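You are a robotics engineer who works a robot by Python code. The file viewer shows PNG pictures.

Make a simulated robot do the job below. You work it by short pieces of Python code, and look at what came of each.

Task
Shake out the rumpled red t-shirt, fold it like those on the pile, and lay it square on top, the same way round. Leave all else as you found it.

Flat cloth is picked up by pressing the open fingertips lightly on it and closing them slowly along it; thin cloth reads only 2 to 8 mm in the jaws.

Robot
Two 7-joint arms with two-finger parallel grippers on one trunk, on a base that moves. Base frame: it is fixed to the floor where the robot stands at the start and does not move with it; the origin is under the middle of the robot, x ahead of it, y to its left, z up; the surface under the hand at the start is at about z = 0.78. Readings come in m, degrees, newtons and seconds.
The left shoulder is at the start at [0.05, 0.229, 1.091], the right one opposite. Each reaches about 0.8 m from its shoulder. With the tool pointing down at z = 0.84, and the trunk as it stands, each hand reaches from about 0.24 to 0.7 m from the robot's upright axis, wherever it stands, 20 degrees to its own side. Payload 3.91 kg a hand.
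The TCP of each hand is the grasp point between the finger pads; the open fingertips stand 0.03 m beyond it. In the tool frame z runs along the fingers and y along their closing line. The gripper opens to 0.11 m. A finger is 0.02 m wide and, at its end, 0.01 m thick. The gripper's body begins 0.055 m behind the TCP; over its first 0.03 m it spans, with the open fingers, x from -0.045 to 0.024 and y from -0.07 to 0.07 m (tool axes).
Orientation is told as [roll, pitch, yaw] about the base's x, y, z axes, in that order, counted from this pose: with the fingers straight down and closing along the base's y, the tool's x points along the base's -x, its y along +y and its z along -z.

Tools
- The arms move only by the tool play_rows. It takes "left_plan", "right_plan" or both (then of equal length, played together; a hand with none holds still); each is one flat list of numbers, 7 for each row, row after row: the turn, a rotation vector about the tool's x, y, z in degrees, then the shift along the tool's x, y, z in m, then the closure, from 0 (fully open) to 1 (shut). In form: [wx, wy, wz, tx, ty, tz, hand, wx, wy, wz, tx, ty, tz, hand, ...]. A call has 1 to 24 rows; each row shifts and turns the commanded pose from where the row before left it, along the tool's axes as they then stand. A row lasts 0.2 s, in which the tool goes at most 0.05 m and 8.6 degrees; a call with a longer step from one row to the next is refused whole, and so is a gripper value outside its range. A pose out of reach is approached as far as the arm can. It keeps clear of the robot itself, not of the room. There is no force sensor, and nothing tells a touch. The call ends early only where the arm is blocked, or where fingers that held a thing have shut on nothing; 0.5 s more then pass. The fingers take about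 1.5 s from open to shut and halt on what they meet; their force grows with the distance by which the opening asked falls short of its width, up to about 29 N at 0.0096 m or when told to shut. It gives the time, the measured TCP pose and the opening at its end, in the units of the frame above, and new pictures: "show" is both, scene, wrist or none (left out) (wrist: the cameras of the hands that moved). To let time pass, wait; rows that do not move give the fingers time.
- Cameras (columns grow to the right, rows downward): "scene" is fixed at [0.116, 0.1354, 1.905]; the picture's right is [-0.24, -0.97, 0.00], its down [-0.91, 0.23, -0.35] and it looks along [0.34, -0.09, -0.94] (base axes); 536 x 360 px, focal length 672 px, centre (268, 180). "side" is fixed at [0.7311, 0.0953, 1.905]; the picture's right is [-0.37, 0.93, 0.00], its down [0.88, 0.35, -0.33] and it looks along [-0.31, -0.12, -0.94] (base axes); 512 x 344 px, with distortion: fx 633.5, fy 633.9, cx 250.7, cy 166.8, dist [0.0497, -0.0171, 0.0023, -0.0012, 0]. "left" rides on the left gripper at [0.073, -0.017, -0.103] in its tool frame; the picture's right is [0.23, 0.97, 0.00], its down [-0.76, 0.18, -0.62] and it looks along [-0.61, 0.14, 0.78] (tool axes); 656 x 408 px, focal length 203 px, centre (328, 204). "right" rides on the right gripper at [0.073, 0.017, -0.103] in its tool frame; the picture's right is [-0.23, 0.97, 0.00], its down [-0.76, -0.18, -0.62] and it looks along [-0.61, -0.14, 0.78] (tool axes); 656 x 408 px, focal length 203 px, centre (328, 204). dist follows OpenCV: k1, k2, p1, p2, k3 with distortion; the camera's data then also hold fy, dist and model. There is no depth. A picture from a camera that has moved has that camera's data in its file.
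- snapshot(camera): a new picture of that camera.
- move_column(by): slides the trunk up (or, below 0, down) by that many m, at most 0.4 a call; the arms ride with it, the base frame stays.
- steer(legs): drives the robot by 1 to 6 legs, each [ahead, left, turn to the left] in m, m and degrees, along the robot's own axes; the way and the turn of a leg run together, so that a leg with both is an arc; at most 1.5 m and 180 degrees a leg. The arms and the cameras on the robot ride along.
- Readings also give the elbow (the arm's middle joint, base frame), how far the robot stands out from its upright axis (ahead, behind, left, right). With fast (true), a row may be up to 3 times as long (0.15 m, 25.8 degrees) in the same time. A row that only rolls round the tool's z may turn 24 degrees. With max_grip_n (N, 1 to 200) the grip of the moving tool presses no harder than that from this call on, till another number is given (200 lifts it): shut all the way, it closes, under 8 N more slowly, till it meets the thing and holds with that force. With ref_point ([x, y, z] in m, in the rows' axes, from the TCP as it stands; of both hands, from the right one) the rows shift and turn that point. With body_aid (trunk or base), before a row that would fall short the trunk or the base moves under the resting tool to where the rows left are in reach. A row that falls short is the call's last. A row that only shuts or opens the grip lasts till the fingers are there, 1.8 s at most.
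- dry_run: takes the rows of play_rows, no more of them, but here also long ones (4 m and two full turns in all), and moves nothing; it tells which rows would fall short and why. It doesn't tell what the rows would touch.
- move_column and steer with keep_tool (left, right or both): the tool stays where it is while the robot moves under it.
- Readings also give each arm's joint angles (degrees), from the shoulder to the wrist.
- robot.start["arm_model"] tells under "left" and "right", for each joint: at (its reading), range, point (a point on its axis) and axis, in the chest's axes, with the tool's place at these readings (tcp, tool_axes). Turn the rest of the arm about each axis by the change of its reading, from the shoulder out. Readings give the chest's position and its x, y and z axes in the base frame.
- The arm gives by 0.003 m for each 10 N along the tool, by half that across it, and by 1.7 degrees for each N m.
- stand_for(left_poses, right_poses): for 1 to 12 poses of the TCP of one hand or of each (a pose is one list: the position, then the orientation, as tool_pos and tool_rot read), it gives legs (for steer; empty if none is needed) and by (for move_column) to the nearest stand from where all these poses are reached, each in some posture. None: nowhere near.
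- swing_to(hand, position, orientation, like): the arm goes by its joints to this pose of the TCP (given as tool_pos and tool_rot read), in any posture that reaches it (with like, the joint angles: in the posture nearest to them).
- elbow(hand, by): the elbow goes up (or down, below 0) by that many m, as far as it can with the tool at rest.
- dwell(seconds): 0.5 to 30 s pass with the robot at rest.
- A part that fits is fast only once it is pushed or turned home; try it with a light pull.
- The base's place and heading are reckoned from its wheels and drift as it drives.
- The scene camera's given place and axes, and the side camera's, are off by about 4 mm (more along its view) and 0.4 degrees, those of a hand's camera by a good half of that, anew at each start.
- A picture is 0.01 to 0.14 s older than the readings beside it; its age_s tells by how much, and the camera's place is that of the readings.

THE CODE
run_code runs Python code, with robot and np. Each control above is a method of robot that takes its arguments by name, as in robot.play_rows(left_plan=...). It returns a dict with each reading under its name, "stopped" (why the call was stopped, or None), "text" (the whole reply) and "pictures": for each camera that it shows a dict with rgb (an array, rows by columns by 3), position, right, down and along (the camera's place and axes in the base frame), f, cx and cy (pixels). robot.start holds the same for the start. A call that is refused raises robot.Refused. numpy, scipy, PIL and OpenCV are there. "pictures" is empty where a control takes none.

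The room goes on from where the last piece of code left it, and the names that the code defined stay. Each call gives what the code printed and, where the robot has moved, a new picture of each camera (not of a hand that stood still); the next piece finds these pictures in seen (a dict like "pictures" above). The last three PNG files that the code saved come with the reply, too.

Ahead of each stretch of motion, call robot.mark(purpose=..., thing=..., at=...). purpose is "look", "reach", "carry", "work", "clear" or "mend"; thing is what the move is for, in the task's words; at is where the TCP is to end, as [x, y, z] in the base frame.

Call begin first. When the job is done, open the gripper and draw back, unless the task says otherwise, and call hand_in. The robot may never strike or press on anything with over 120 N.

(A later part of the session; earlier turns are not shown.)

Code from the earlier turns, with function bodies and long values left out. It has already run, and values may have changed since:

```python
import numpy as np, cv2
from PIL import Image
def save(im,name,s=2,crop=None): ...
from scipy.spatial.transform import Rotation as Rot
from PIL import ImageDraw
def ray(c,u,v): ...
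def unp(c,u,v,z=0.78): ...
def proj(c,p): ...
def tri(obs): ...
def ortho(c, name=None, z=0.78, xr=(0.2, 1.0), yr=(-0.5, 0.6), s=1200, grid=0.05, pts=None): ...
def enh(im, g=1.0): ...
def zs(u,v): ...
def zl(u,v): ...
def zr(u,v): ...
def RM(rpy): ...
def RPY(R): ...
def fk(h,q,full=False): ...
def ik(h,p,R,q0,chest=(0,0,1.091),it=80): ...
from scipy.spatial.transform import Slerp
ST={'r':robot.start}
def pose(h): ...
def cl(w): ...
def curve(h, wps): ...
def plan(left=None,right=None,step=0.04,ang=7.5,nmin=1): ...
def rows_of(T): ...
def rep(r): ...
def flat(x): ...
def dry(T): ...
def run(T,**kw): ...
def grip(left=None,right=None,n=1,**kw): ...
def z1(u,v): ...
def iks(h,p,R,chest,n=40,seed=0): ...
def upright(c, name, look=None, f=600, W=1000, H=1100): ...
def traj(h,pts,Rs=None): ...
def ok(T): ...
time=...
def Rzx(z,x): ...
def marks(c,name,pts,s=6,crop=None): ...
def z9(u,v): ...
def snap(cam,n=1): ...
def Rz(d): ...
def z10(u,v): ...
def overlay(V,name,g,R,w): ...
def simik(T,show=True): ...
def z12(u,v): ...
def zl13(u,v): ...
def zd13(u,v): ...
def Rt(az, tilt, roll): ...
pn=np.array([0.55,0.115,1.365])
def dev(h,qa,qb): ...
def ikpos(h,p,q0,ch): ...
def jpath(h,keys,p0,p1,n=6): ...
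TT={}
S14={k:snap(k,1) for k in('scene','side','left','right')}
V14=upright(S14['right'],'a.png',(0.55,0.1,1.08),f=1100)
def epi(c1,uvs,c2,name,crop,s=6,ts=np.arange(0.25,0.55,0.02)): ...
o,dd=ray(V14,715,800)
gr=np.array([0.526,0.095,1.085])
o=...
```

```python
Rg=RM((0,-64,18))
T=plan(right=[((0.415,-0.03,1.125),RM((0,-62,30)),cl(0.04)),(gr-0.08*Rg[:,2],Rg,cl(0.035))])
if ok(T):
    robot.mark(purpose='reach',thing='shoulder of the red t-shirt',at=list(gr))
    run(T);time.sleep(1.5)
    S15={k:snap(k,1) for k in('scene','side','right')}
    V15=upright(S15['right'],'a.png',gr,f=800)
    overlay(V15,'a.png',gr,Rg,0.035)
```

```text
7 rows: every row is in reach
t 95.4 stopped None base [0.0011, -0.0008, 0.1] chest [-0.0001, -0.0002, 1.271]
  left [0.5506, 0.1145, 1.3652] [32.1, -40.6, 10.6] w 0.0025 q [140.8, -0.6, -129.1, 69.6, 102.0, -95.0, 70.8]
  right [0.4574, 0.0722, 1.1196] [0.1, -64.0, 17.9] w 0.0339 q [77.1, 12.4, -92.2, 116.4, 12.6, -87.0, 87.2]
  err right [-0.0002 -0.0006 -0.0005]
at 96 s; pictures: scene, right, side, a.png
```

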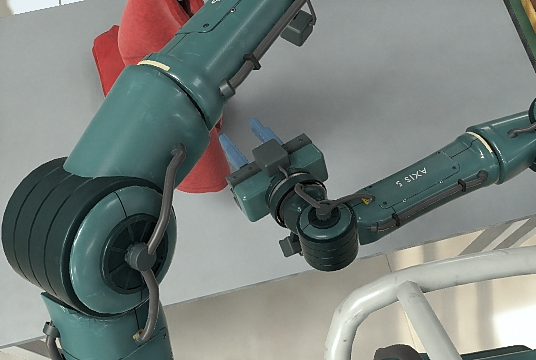

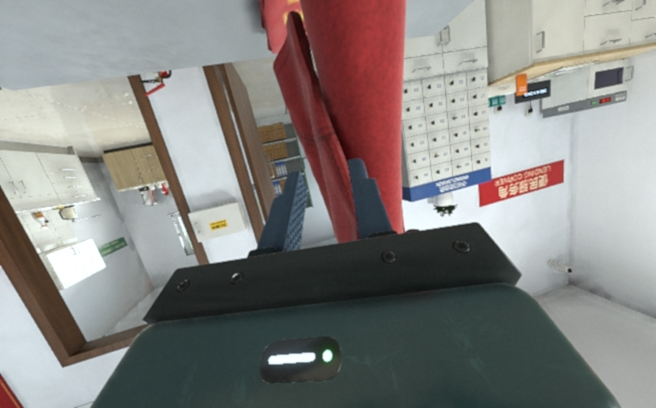

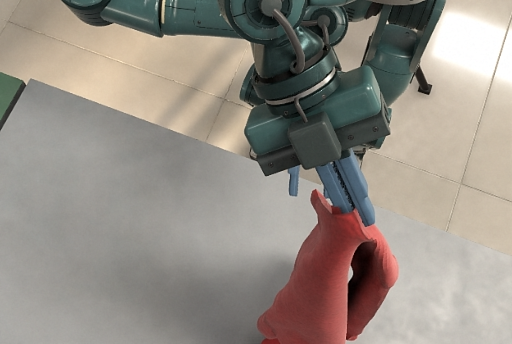

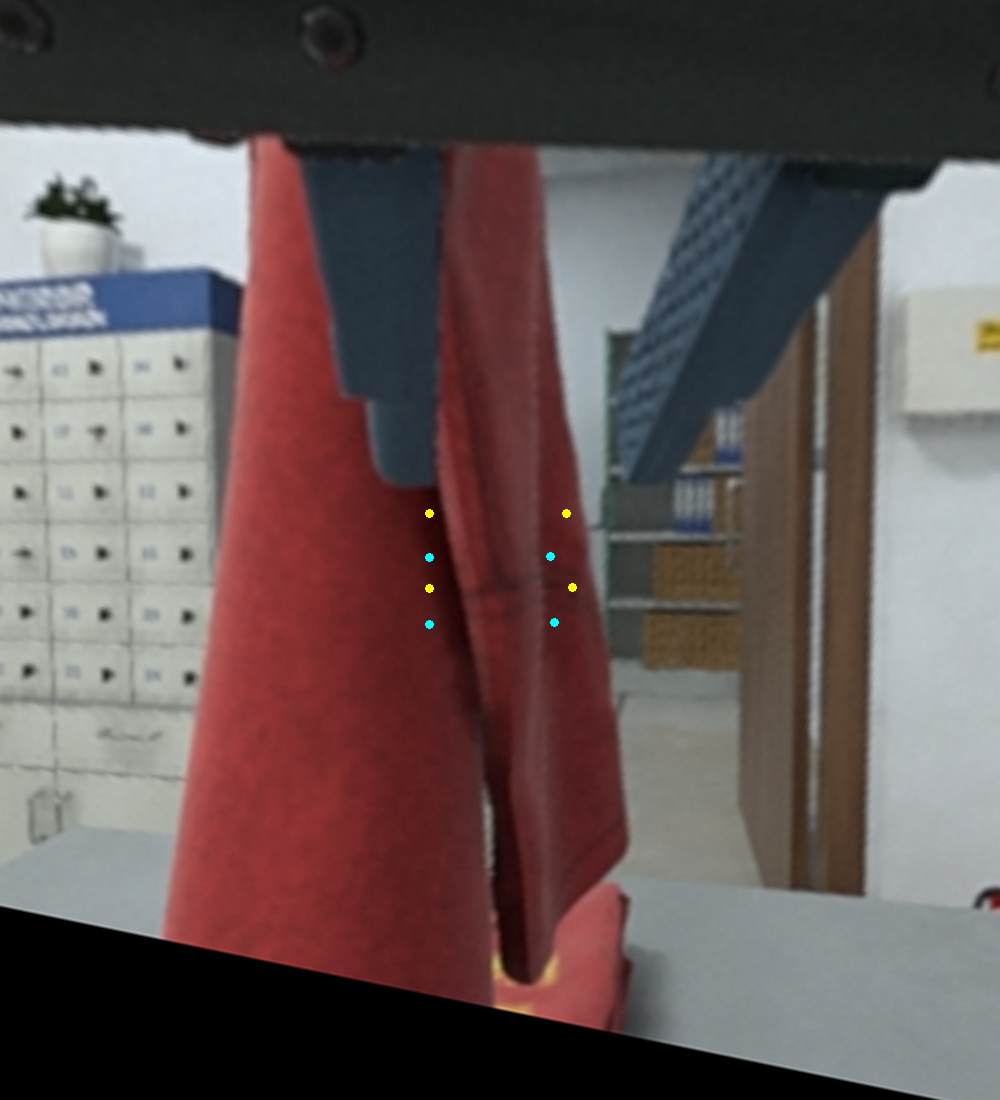

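```python
pt,e=tri([(V14,460,568),(V15,467,592)]);print('tip',pt.round(3),e)
print('cuff top',tri([(V14,555,870),(V15,525,982)]))
print('under',tri([(V14,715,800),(V15,626,845)]))
print('seam mid',tri([(V14,560,557),(V15,540,580)]))
print('lobe corner',tri([(V14,348,570),(V15,215,590)]))
for V,u,v in[(V14,348,570),(V15,215,590),(V15,330,590),(V14,460,568)]:
    o,dd=ray(V,u,v);print(o.round(3),np.degrees(np.arctan2(dd[1],dd[0])).round(1))
```

```text
tip [0.535 0.106 1.073] [0.0001, 0.0001]
cuff top (array([0.57570826, 0.09787877, 0.94229853]), [0.0005, 0.0005])
under (array([0.63843123, 0.06989658, 0.96676718]), [0.0039, 0.0039])
seam mid (array([0.57461566, 0.09330107, 1.07451506]), [0.0021, 0.0021])
lobe corner (array([0.51143862, 0.16523229, 1.07165865]), [0.0031, 0.0031])
[ 0.322 -0.282  1.113] 67.1
[0.332 0.051 1.099] 32.4
[0.332 0.051 1.099] 24.8
[ 0.322 -0.282  1.113] 61.3
at 96 s; pictures: none, as the robot has not moved
```

```python
Rg=RM((0,-73,9))
gr=np.array([0.535,0.106,1.071])-0.0105*Rg[:,1]-0.001*Rg[:,2]
T=plan(right=[(gr-0.05*Rg[:,2],Rg,cl(0.033)),(gr,Rg)],step=0.02,ang=5)
if ok(T):
    robot.mark(purpose='reach',thing='shoulder of the red t-shirt',at=list(gr))
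    run(T)
    S16={k:snap(k,1) for k in('right',)}
    V16=upright(S16['right'],'a.png',gr+0.02*Rg[:,2],f=700)
```

```text
6 rows: every row is in reach
t 97.3 stopped None base [0.0011, -0.0008, 0.1] chest [0.0001, -0.0001, 1.2712]
  left [0.5507, 0.1145, 1.365] [32.1, -40.6, 10.6] w 0.0025 q [140.7, -0.6, -129.1, 69.7, 102.0, -95.0, 70.8]
  right [0.5366, 0.0953, 1.0713] [-0.3, -73.0, 9.2] w 0.0339 q [72.2, 3.7, -97.8, 92.6, -2.3, -80.6, 95.2]
  err right [ 0.0009 -0.0002  0.    ]
at 97 s; pictures: scene, right, side, a.png
```

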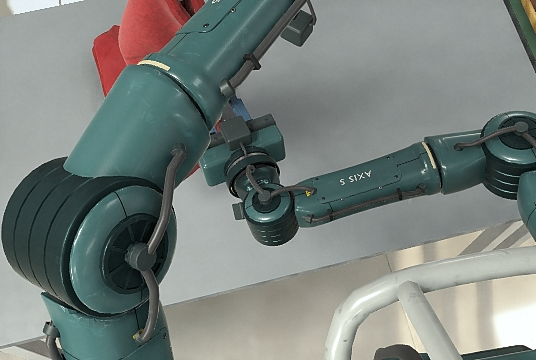

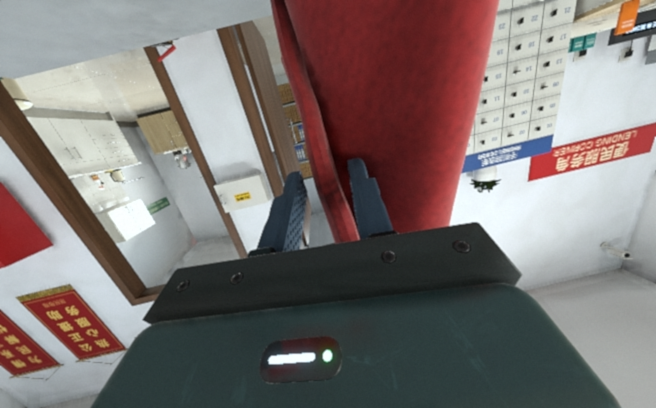

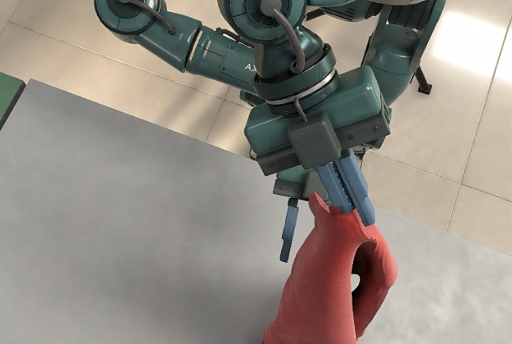

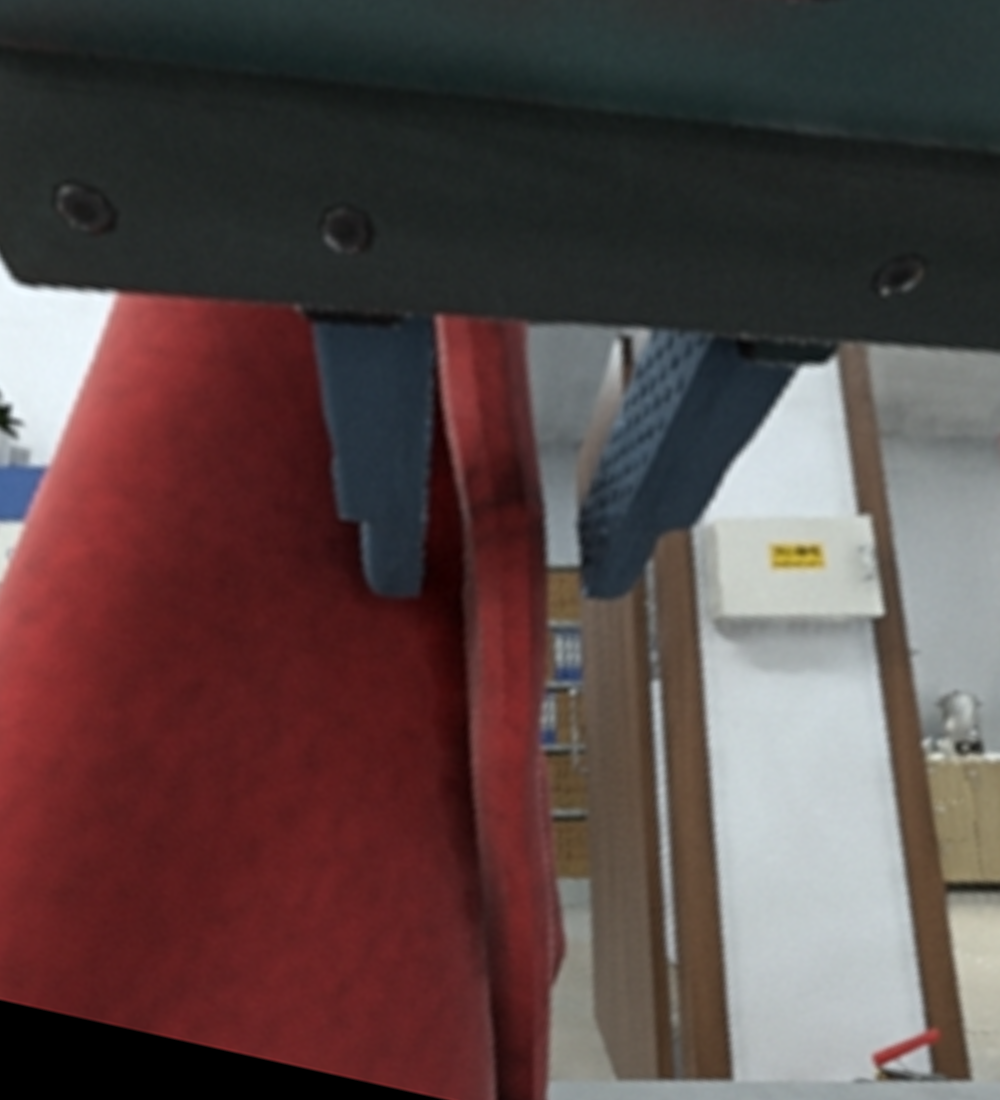

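```python
pr,Rr=pose('right')
x=unp(V16,472,512,1.073);dep=(x-pr)@Rr;print(x.round(3),dep.round(3))
if dep[2]>0.008:
    run(plan(right=[(pr+(dep[2]+0.002)*Rr[:,2],Rr)],step=0.02))
grip(right=1.0)
S16={k:snap(k,1) for k in('right',)}
V16=upright(S16['right'],'a.png',gr+0.02*Rg[:,2],f=700)
```

```text
[0.552 0.104 1.073] [-0.007  0.006  0.016]
t 100.2 stopped None base [0.0011, -0.0008, 0.1] chest [0.0, 0.0, 1.2712]
  left [0.5506, 0.1147, 1.3651] [32.1, -40.6, 10.7] w 0.0025 q [140.7, -0.6, -129.1, 69.7, 102.0, -95.0, 70.8]
  right [0.5524, 0.0983, 1.0658] [-0.4, -73.0, 9.2] w 0.0339 q [71.8, 2.9, -97.5, 88.5, -2.5, -77.4, 95.0]
  err right [-0.0008  0.0004 -0.0004]
t 101.2 stopped None base [0.0011, -0.0008, 0.1] chest [0.0, -0.0001, 1.2712]
  left [0.5506, 0.1146, 1.3651] [32.1, -40.6, 10.7] w 0.0025 q [140.7, -0.6, -129.1, 69.7, 102.0, -95.0, 70.8]
  right [0.5522, 0.098, 1.0658] [-0.2, -73.0, 9.1] w 0.0025 q [71.8, 3.0, -97.5, 88.6, -2.5, -77.3, 95.0]
at 101 s; pictures: scene, right, side, a.png
```

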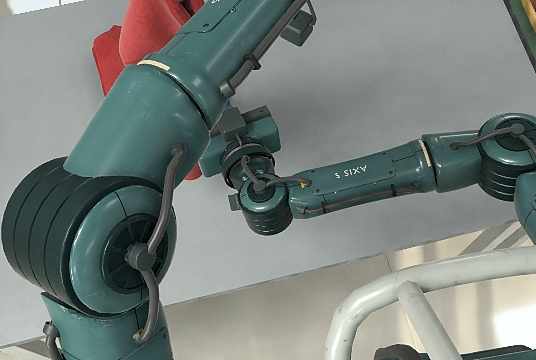

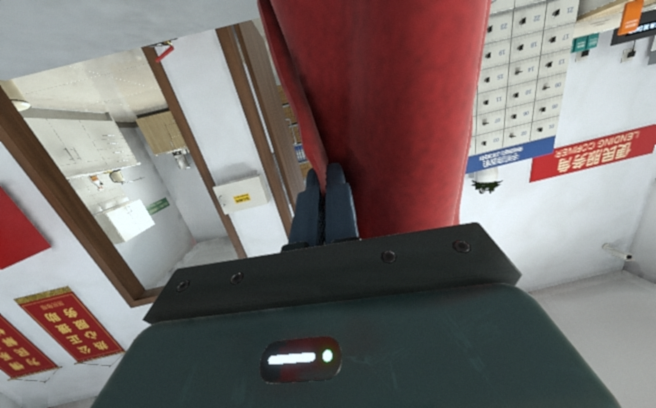

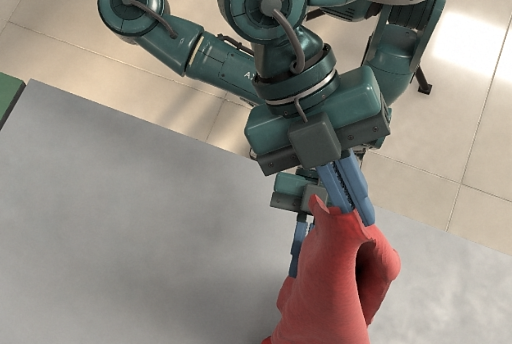

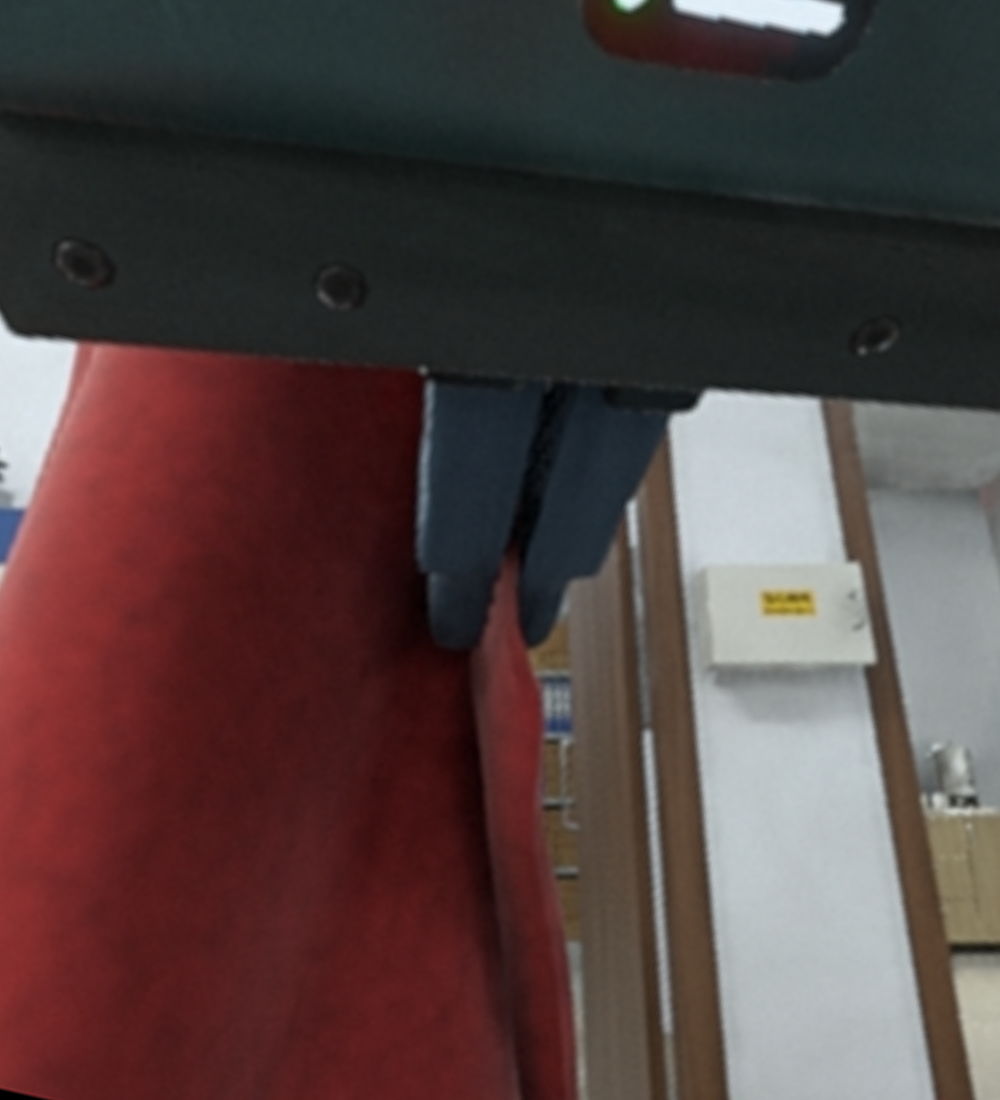

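```python
pl,Rl=pose('left');pr,Rr=pose('right')
RL=Rt(-8,40,-82);RR=Rt(8,40,82)
def mid(A,B,s):return Slerp([0,1],Rot.from_matrix([A,B]))(s).as_matrix()
T=plan(left=[((0.55,0.125,1.36),mid(Rl,RL,0.55)),((0.55,0.125,1.32),RL)],right=[((0.55,-0.075,1.17),mid(Rr,RR,0.5)),((0.55,-0.185,1.32),RR)],ang=6)
print(np.linalg.norm((T['left'][0]+0.02*T['left'][1][:,:,2])-(T['right'][0]+0.02*T['right'][1][:,:,2]),axis=1).round(3))
o=simik(T,False);print([x[0][4:] for x in o['left'][::3]],[x[0][4:] for x in o['right'][::3]])
if ok(T):
    robot.mark(purpose='work',thing='red t-shirt: spread it by both shoulders',at=[0.55,-0.185,1.32])
    run(T);time.sleep(1.5)
    S17={k:snap(k,1) for k in('scene','side','left','right')}
    save(S17['scene']['rgb'],'a.png',2.4);save(S17['side']['rgb'],'b.png',2.4)
    V17=upright(S17['right'],'c.png',(0.57,-0.05,1.2),f=700)
```

```text
[0.294 0.288 0.284 0.281 0.278 0.276 0.275 0.275 0.275 0.275 0.275 0.276
 0.277 0.278 0.281 0.285 0.291 0.298 0.306]
[array([102., -95.,  71.]), array([ 98., -88.,  59.]), array([ 94., -81.,  46.]), array([ 91., -74.,  31.]), array([ 91., -69.,  14.]), array([ 93., -64.,  -6.]), array([ 98., -61., -27.])] [array([ -3., -77.,  95.]), array([  7., -74.,  82.]), array([ 20., -68.,  67.]), array([ 35., -62.,  49.]), array([ 55., -58.,  24.]), array([ 75., -61.,  -7.]), array([ 89., -71., -33.])]
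18 rows: every row is in reach
t 107.7 stopped None base [0.0011, -0.0008, 0.1] chest [0.0002, 0.0001, 1.2723]
  left [0.5502, 0.1249, 1.3203] [39.5, -4.8, -91.9] w 0.0025 q [136.0, 32.2, -115.5, 96.8, 95.7, -63.1, -26.7]
  right [0.5498, -0.184, 1.3208] [-39.7, -5.2, 91.8] w 0.0025 q [126.5, 44.0, -102.5, 99.1, 88.3, -71.6, -33.1]
  err left [ 0.0002 -0.0001  0.0003]
  err right [-0.0002  0.001   0.0008]
at 110 s; pictures: scene, right, left, side, a.png, b.png, c.png
```

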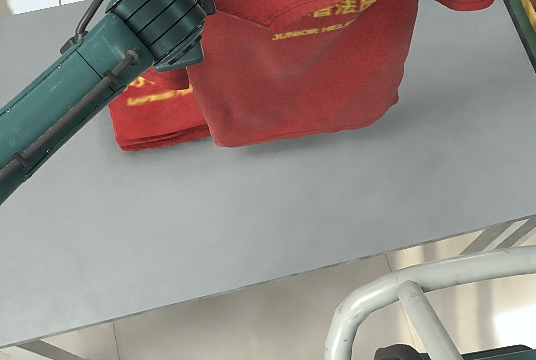

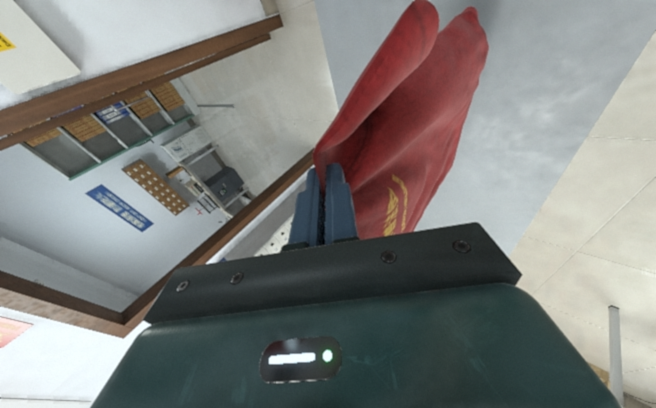

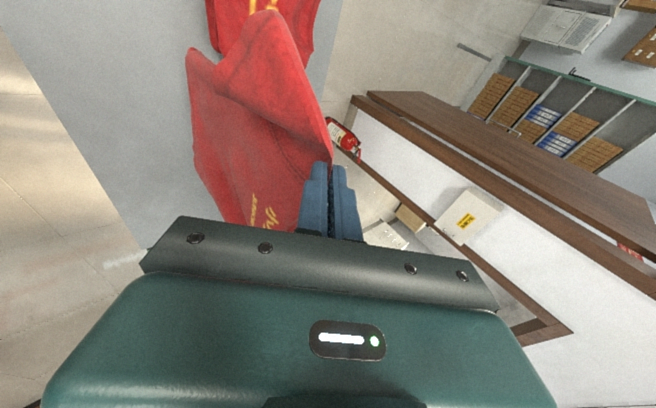

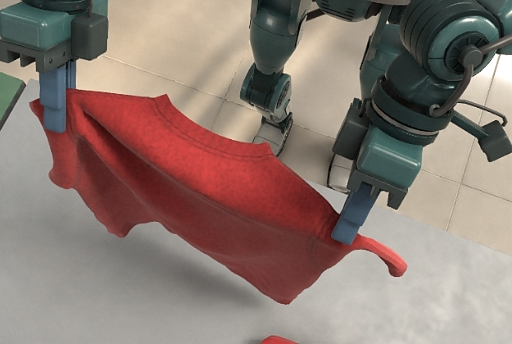

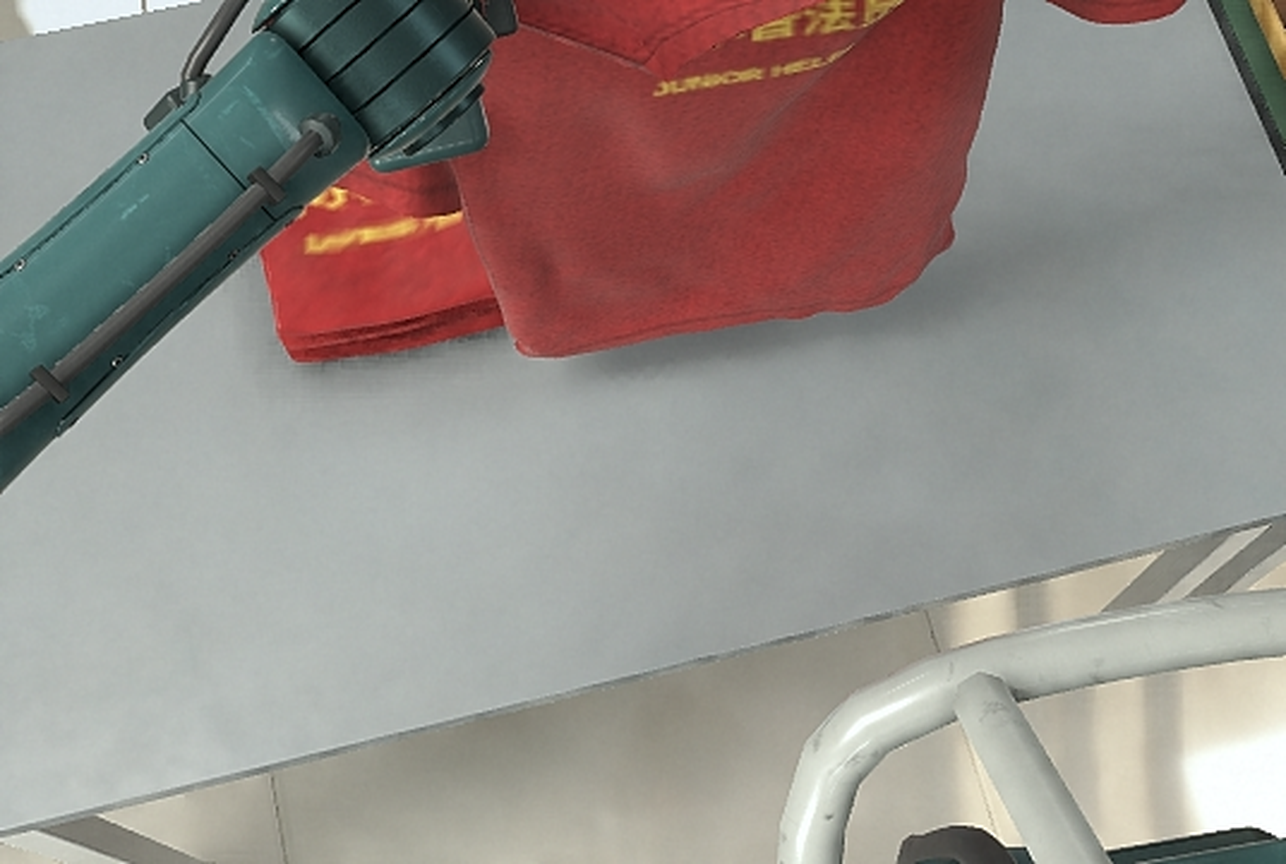

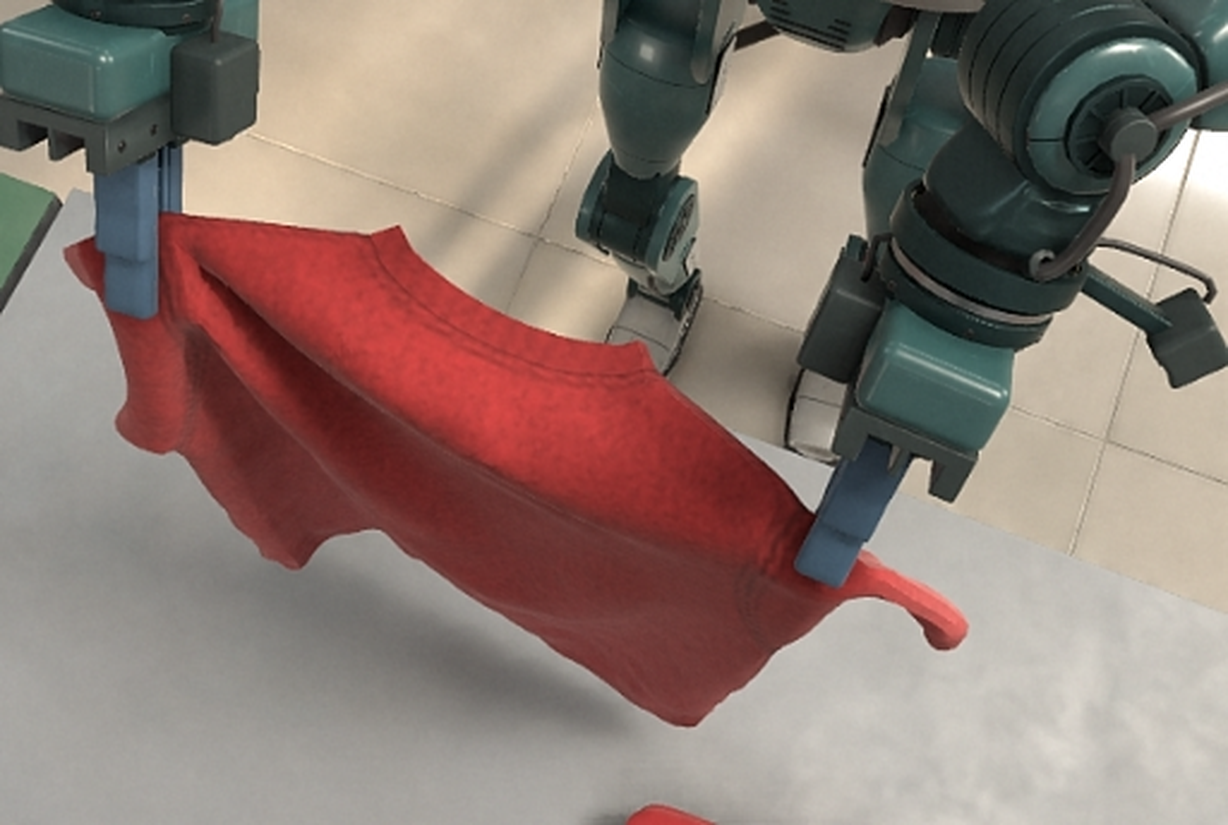

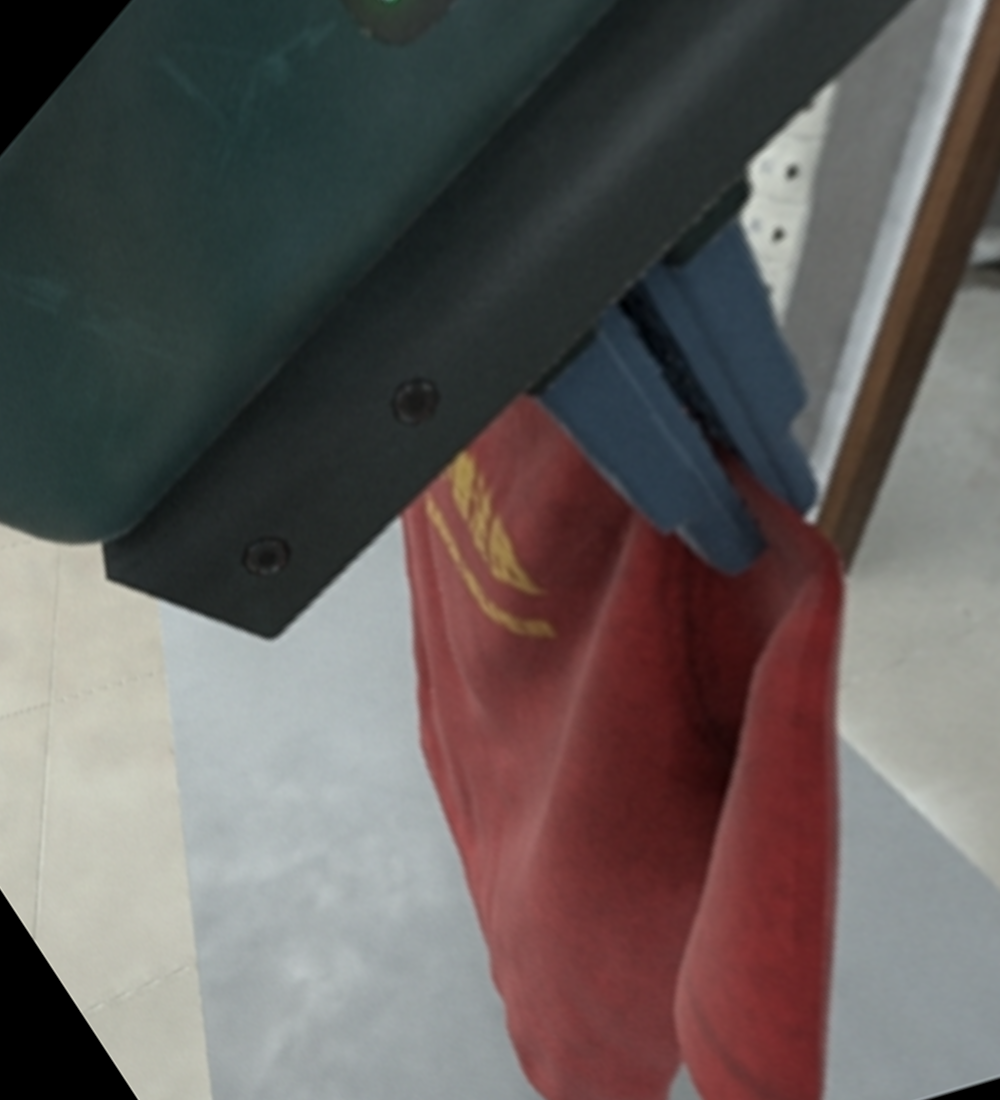

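```python
s,d=S17['scene'],S17['side']
for n,o in dict(hemL=[(s,220,147),(d,288,302)],hemR=[(s,397,100),(d,122,236)],hemR2=[(s,397,100),(d,100,222)],hpsL=[(s,273,33),(d,268,143)]).items():
    p,e=tri(o);print(n,p.round(3),e)
for uv in[(268,143),(166,94),(210,135)]:print([unp(d,*uv,z).round(3) for z in(1.28,1.30,1.32)])
print('cuffL',tri([(d,402,270),(S17['left'],272,12)]),'cuffR',tri([(d,30,103),(S17['right'],425,3)]))
print(ST['r']['stands out'],ST['r']['trunk travel left (down, up)'])
```

```text
hemL [0.586 0.099 0.847] [0.002, 0.002]
hemR [ 0.588 -0.206  0.868] [0.012, 0.012]
hemR2 [ 0.584 -0.224  0.88 ] [0.0094, 0.0094]
hpsL [0.504 0.026 1.292] [0.0034, 0.0034]
[array([0.499, 0.021, 1.28 ]), array([0.506, 0.024, 1.3  ]), array([0.514, 0.026, 1.32 ])]
[array([ 0.486, -0.102,  1.28 ]), array([ 0.494, -0.096,  1.3  ]), array([ 0.502, -0.09 ,  1.32 ])]
[array([ 0.513, -0.039,  1.28 ]), array([ 0.52 , -0.035,  1.3  ]), array([ 0.527, -0.031,  1.32 ])]
cuffL (array([0.5591315 , 0.19828957, 1.2196797 ]), [0.0032, 0.0032]) cuffR (array([ 0.53173668, -0.25658092,  1.22791316]), [0.005, 0.005])
[0.58, 0.3, 0.45, 0.5] [-0.491, 0.012]
at 110 s; pictures: none, as the robot has not moved
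```

```python
RL=Rzx((0.62,0.0,-0.78),(0,1,0));RR=Rzx((0.60,-0.2,-0.77),(0,-1,0))
A=dict(left=np.array([0.54,0.105,1.40]),right=np.array([0.54,-0.20,1.40]))
T=plan(left=[(A['left'],RL)],right=[(A['right'],RR)],ang=6)
print(simik(T,False)['right'][-1])
if ok(T):
    robot.mark(purpose='work',thing='shake out the red t-shirt',at=list(A['right']))
    run(T)
    dl=np.array([-0.04,0,-0.095])
    T={h:traj(h,[A[h]+dl,A[h]+dl,A[h],A[h]]*2) for h in A}
    if ok(T):
        run(T,fast=True);time.sleep(2.5)
    S18={k:snap(k,1) for k in('scene','side','left','right')}
```

```text
(array([ 136.,   34., -104.,   87.,   90.,  -90.,  -37.]), 0.0)
3 rows: every row is in reach
t 112.0 stopped None base [0.0011, -0.0008, 0.1] chest [0.0001, -0.0001, 1.2712]
  left [0.5403, 0.1053, 1.4001] [38.6, -0.3, -89.7] w 0.0025 q [141.3, 23.8, -111.6, 84.2, 103.6, -75.2, -33.2]
  right [0.5403, -0.2003, 1.3997] [-38.6, 9.3, 83.0] w 0.0025 q [136.1, 33.4, -104.5, 87.0, 90.2, -89.6, -37.6]
  err left [0.0003 0.0003 0.0001]
  err right [ 0.0003 -0.0003 -0.0003]
8 rows: every row is in reach
t 114.3 stopped None base [0.0011, -0.0008, 0.1] chest [-0.0003, -0.0002, 1.2717]
  left [0.5389, 0.1048, 1.3998] [38.7, -0.3, -89.7] w 0.0025 q [141.8, 23.8, -112.2, 84.6, 104.0, -74.7, -33.0]
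  right [0.5396, -0.1993, 1.4005] [-38.7, 9.3, 83.1] w 0.0025 q [136.5, 33.3, -104.9, 87.1, 90.5, -89.3, -37.4]
  err left [-0.0011 -0.0002 -0.0002]
  err right [-0.0004  0.0007  0.0005]
at 117 s; pictures: scene, right, left, side
```

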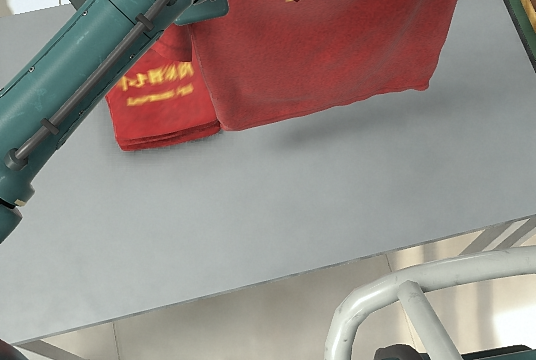

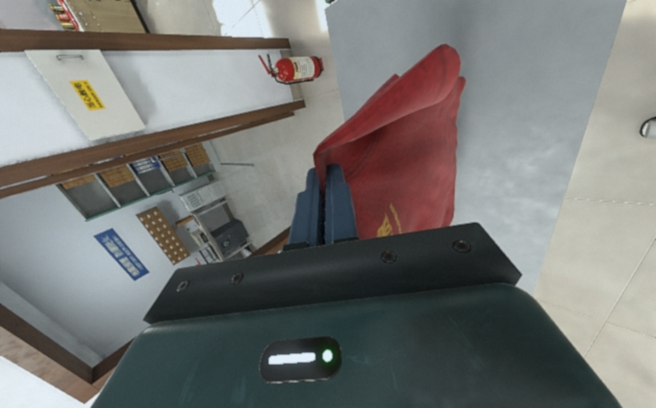

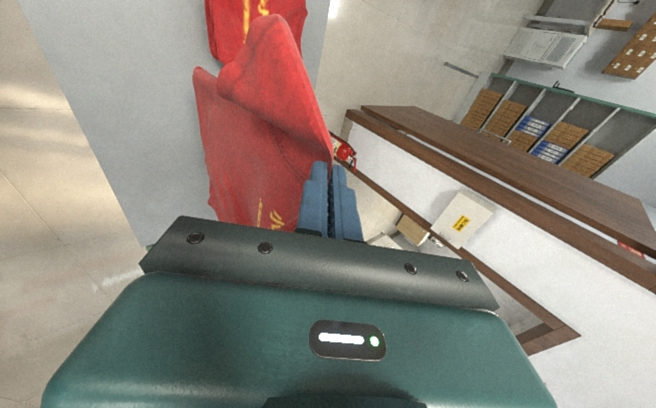

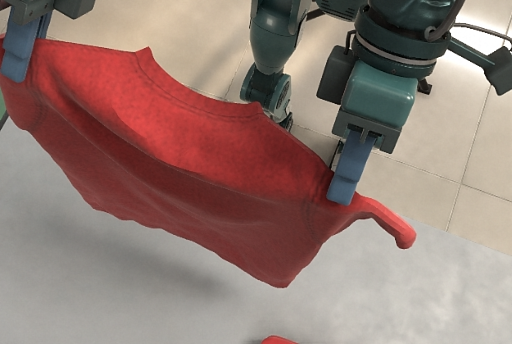

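```python
robot.mark(purpose='carry',thing='red t-shirt to the free table right of the pile',at=[0.64,-0.30,1.40])
r=robot.steer(legs=[[0.10,-0.10,0]]);rep(r);print(r['stands out'])
```

```text
t 119.3 stopped None base [0.1019, -0.1049, 0.2] chest [0.1014, -0.1022, 1.2718]
  left [0.6402, 0.0027, 1.3998] [38.7, -0.4, -89.7] w 0.0025 q [141.8, 23.8, -112.2, 84.7, 104.0, -74.6, -33.0]
  right [0.6414, -0.3018, 1.4006] [-38.7, 9.3, 83.0] w 0.0025 q [136.4, 33.3, -104.9, 87.1, 90.5, -89.3, -37.5]
[0.57, 0.3, 0.41, 0.45]
at 119 s; pictures: scene, right, left, side
```

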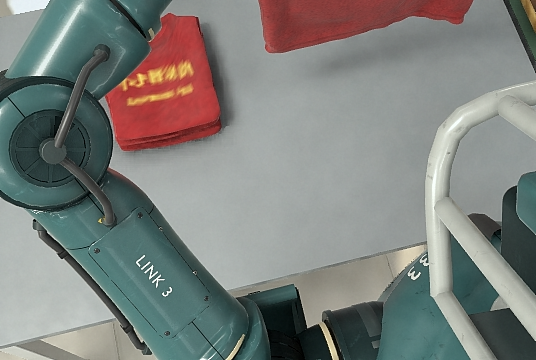

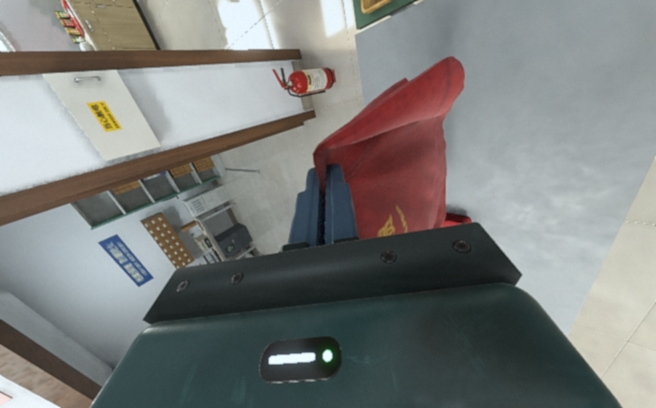

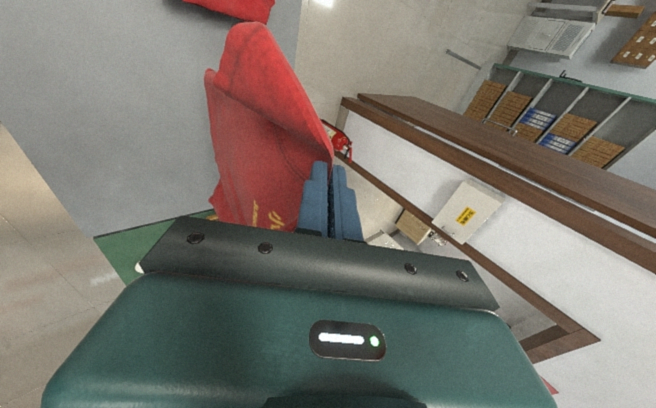

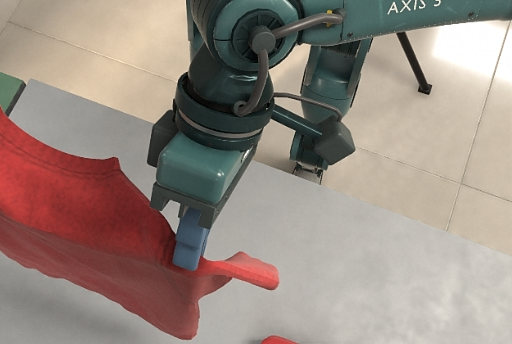

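```python
def Ry(d):return Rot.from_euler('y',d,degrees=True).as_matrix()
def tiltR(R,t):return Ry(-(t-38.5))@R
yl,yr=0.006,-0.299
def laypath(tend,xe=0.40,x1=0.865):
    K=[(0.80,1.37,46),(x1,1.30,56),(x1-0.035,1.235,52),(0.62,1.01,45),(xe+0.05,0.845,tend),(xe,0.817,tend)]
    return plan(left=[((x,yl,z),tiltR(RL,t)) for x,z,t in K],right=[((x,yr,z),tiltR(RR,t)) for x,z,t in K],step=0.042)
for te in(40,30,20):
    T=laypath(te);o=simik(T,False);print(te,[x for x in o['left'][5::6]],o['left'][-1],o['right'][-1]);ok(T)
```

```text
40 [(array([ 119.,    6., -115.,   41.,   96.,  -57.,  -53.]), 0.0), (array([ 118.,   17., -133.,   85.,   66.,  -43.,   -3.]), 0.0), (array([ 103.,   20., -138.,  115.,   30.,  -61.,   36.]), 0.0), (array([  68.,   14., -144.,  116.,    6.,  -85.,   52.]), 0.0)] (array([  68.,   14., -144.,  116.,    6.,  -85.,   52.]), 0.0) (array([  66.,   29., -142.,  119.,    4.,  -89.,   44.]), 0.0)
23 rows: every row is in reach
30 [(array([ 119.,    6., -115.,   41.,   96.,  -57.,  -53.]), 0.0), (array([ 118.,   17., -133.,   85.,   66.,  -43.,   -3.]), 0.0), (array([ 104.,   20., -138.,  114.,   33.,  -60.,   34.]), 0.0), (array([  75.,   14., -144.,  118.,   16.,  -74.,   50.]), 0.0)] (array([  75.,   14., -144.,  118.,   16.,  -74.,   50.]), 0.0) (array([  70.,   30., -140.,  120.,   15.,  -80.,   38.]), 0.0)
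23 rows: every row is in reach
20 [(array([ 119.,    6., -115.,   41.,   96.,  -57.,  -53.]), 0.0), (array([ 118.,   17., -133.,   85.,   66.,  -43.,   -3.]), 0.0), (array([ 104.,   20., -138.,  114.,   35.,  -58.,   33.]), 0.0), (array([  79.,   15., -143.,  117.,   27.,  -62.,   44.]), 0.0)] (array([  79.,   15., -143.,  117.,   27.,  -62.,   44.]), 0.0) (array([  74.,   31., -139.,  119.,   28.,  -72.,   30.]), 0.0)
23 rows: every row is in reach
at 123 s; pictures: scene, side
```

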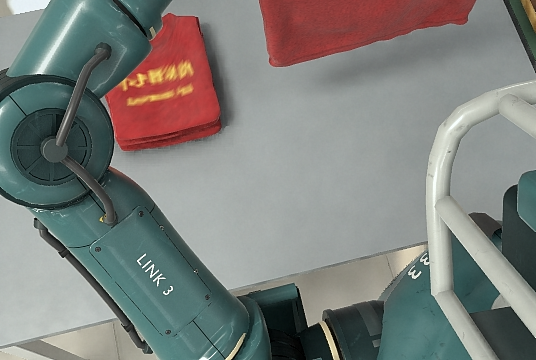

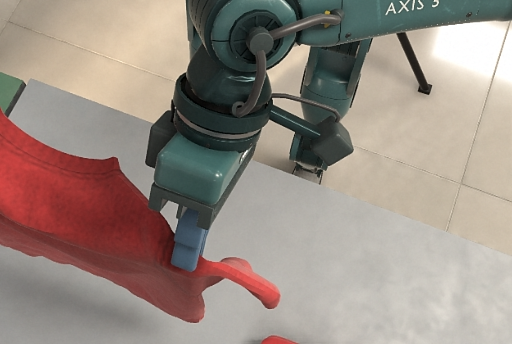

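```python
K=[(0.80,1.37,46),(0.865,1.30,56),(0.83,1.235,52),(0.62,1.025,46),(0.42,0.865,38),(0.40,0.82,36)]
T=plan(left=[((x,yl,z),tiltR(RL,t)) for x,z,t in K],right=[((x,yr,z),tiltR(RR,t)) for x,z,t in K],step=0.042)
if ok(T):
    robot.mark(purpose='work',thing='lay the red t-shirt flat, face down',at=[0.40,yr,0.82])
    run(T)
    S19={k:snap(k,2) for k in('scene','side','left','right')}
    ortho(S19['scene'],'a.png',z=0.785,xr=(0.25,1.0),yr=(-0.55,0.35),s=1300);ortho(S19['side'],'b.png',z=0.785,xr=(0.25,1.0),yr=(-0.55,0.35),s=1300)
```

```text
23 rows: every row is in reach
t 128.6 stopped None base [0.1023, -0.1053, 0.2] chest [0.1025, -0.1035, 1.2726]
  left [0.4008, 0.0052, 0.82] [36.2, 0.1, -89.8] w 0.0022 q [55.1, 29.0, -124.6, 117.6, 0.5, -83.6, 29.8]
  right [0.4004, -0.3003, 0.8192] [-35.7, 9.3, 83.5] w 0.0025 q [56.8, 38.6, -127.1, 120.0, 2.1, -86.7, 28.0]
  err left [ 0.0008 -0.0008  0.    ]
  err right [ 0.0004 -0.0013 -0.0008]
at 129 s; pictures: scene, right, left, side, a.png, b.png
```

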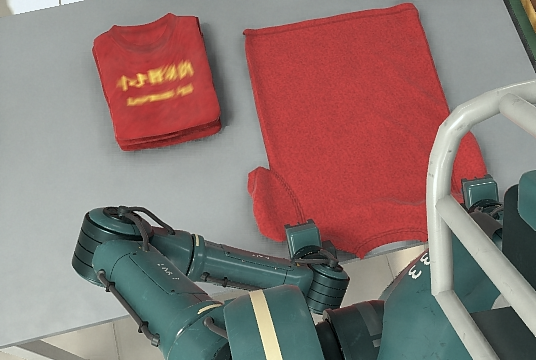

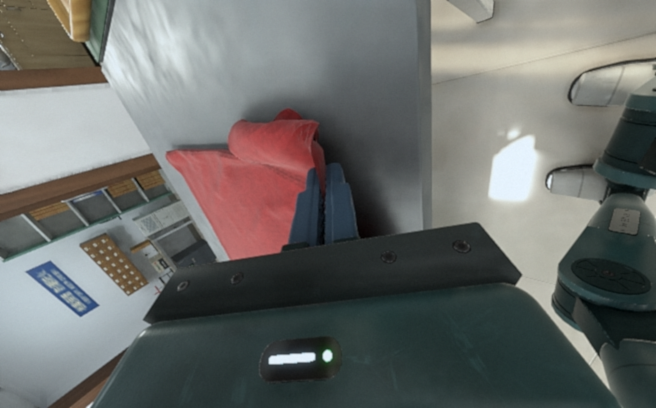

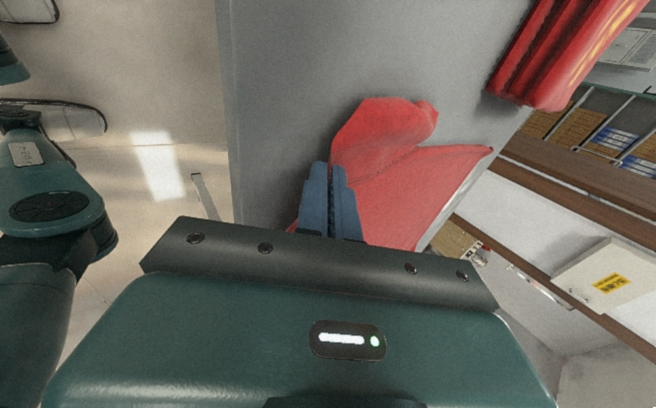

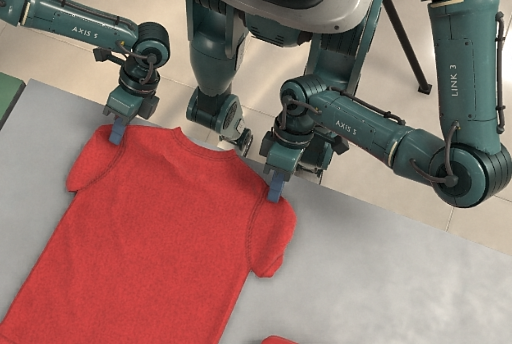

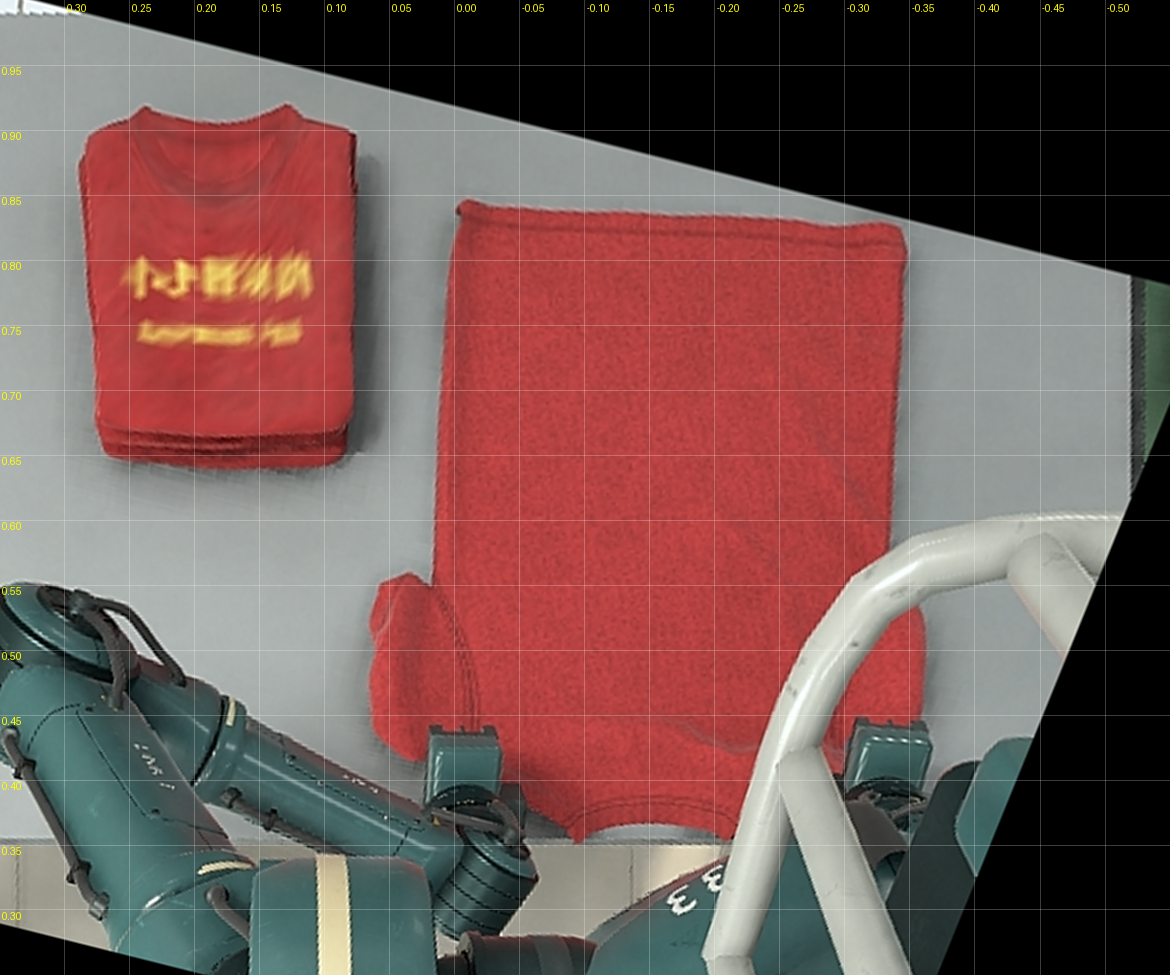

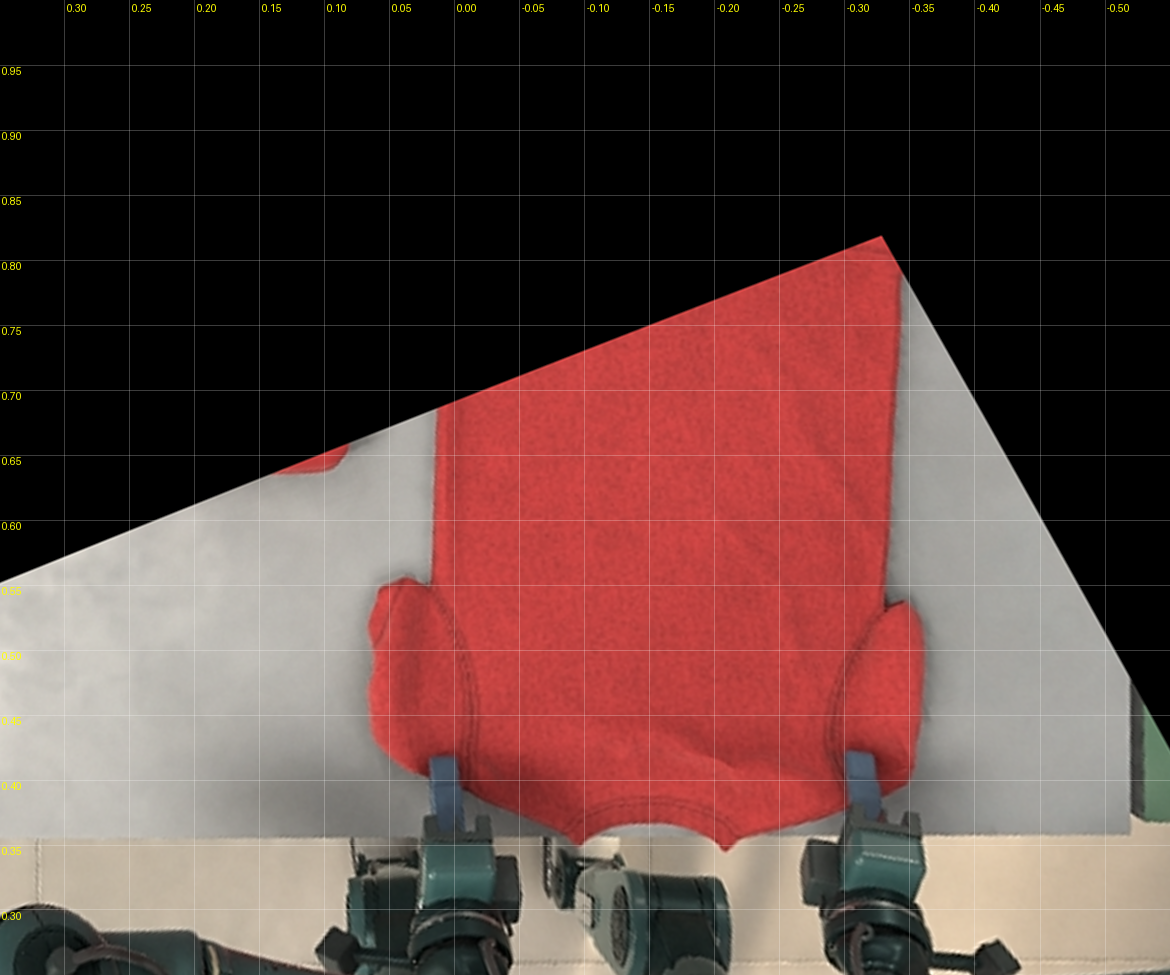

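```python
S19={k:snap(k,3) for k in('scene','side','left','right')}
Vl=upright(S19['left'],'a.png',(0.49,0.04,0.79),f=1100,W=1100,H=900)
Vr=upright(S19['right'],'b.png',(0.48,-0.34,0.79),f=1100,W=1100,H=900)
save(S19['side']['rgb'],'c.png',5,(50,100,320,300))
print(S19['left']['position'],S19['right']['position'])
```

```text
[0.3261 0.0772 0.8938] [ 0.3185 -0.3503  0.9033]
at 129 s; pictures: a.png, b.png, c.png
```

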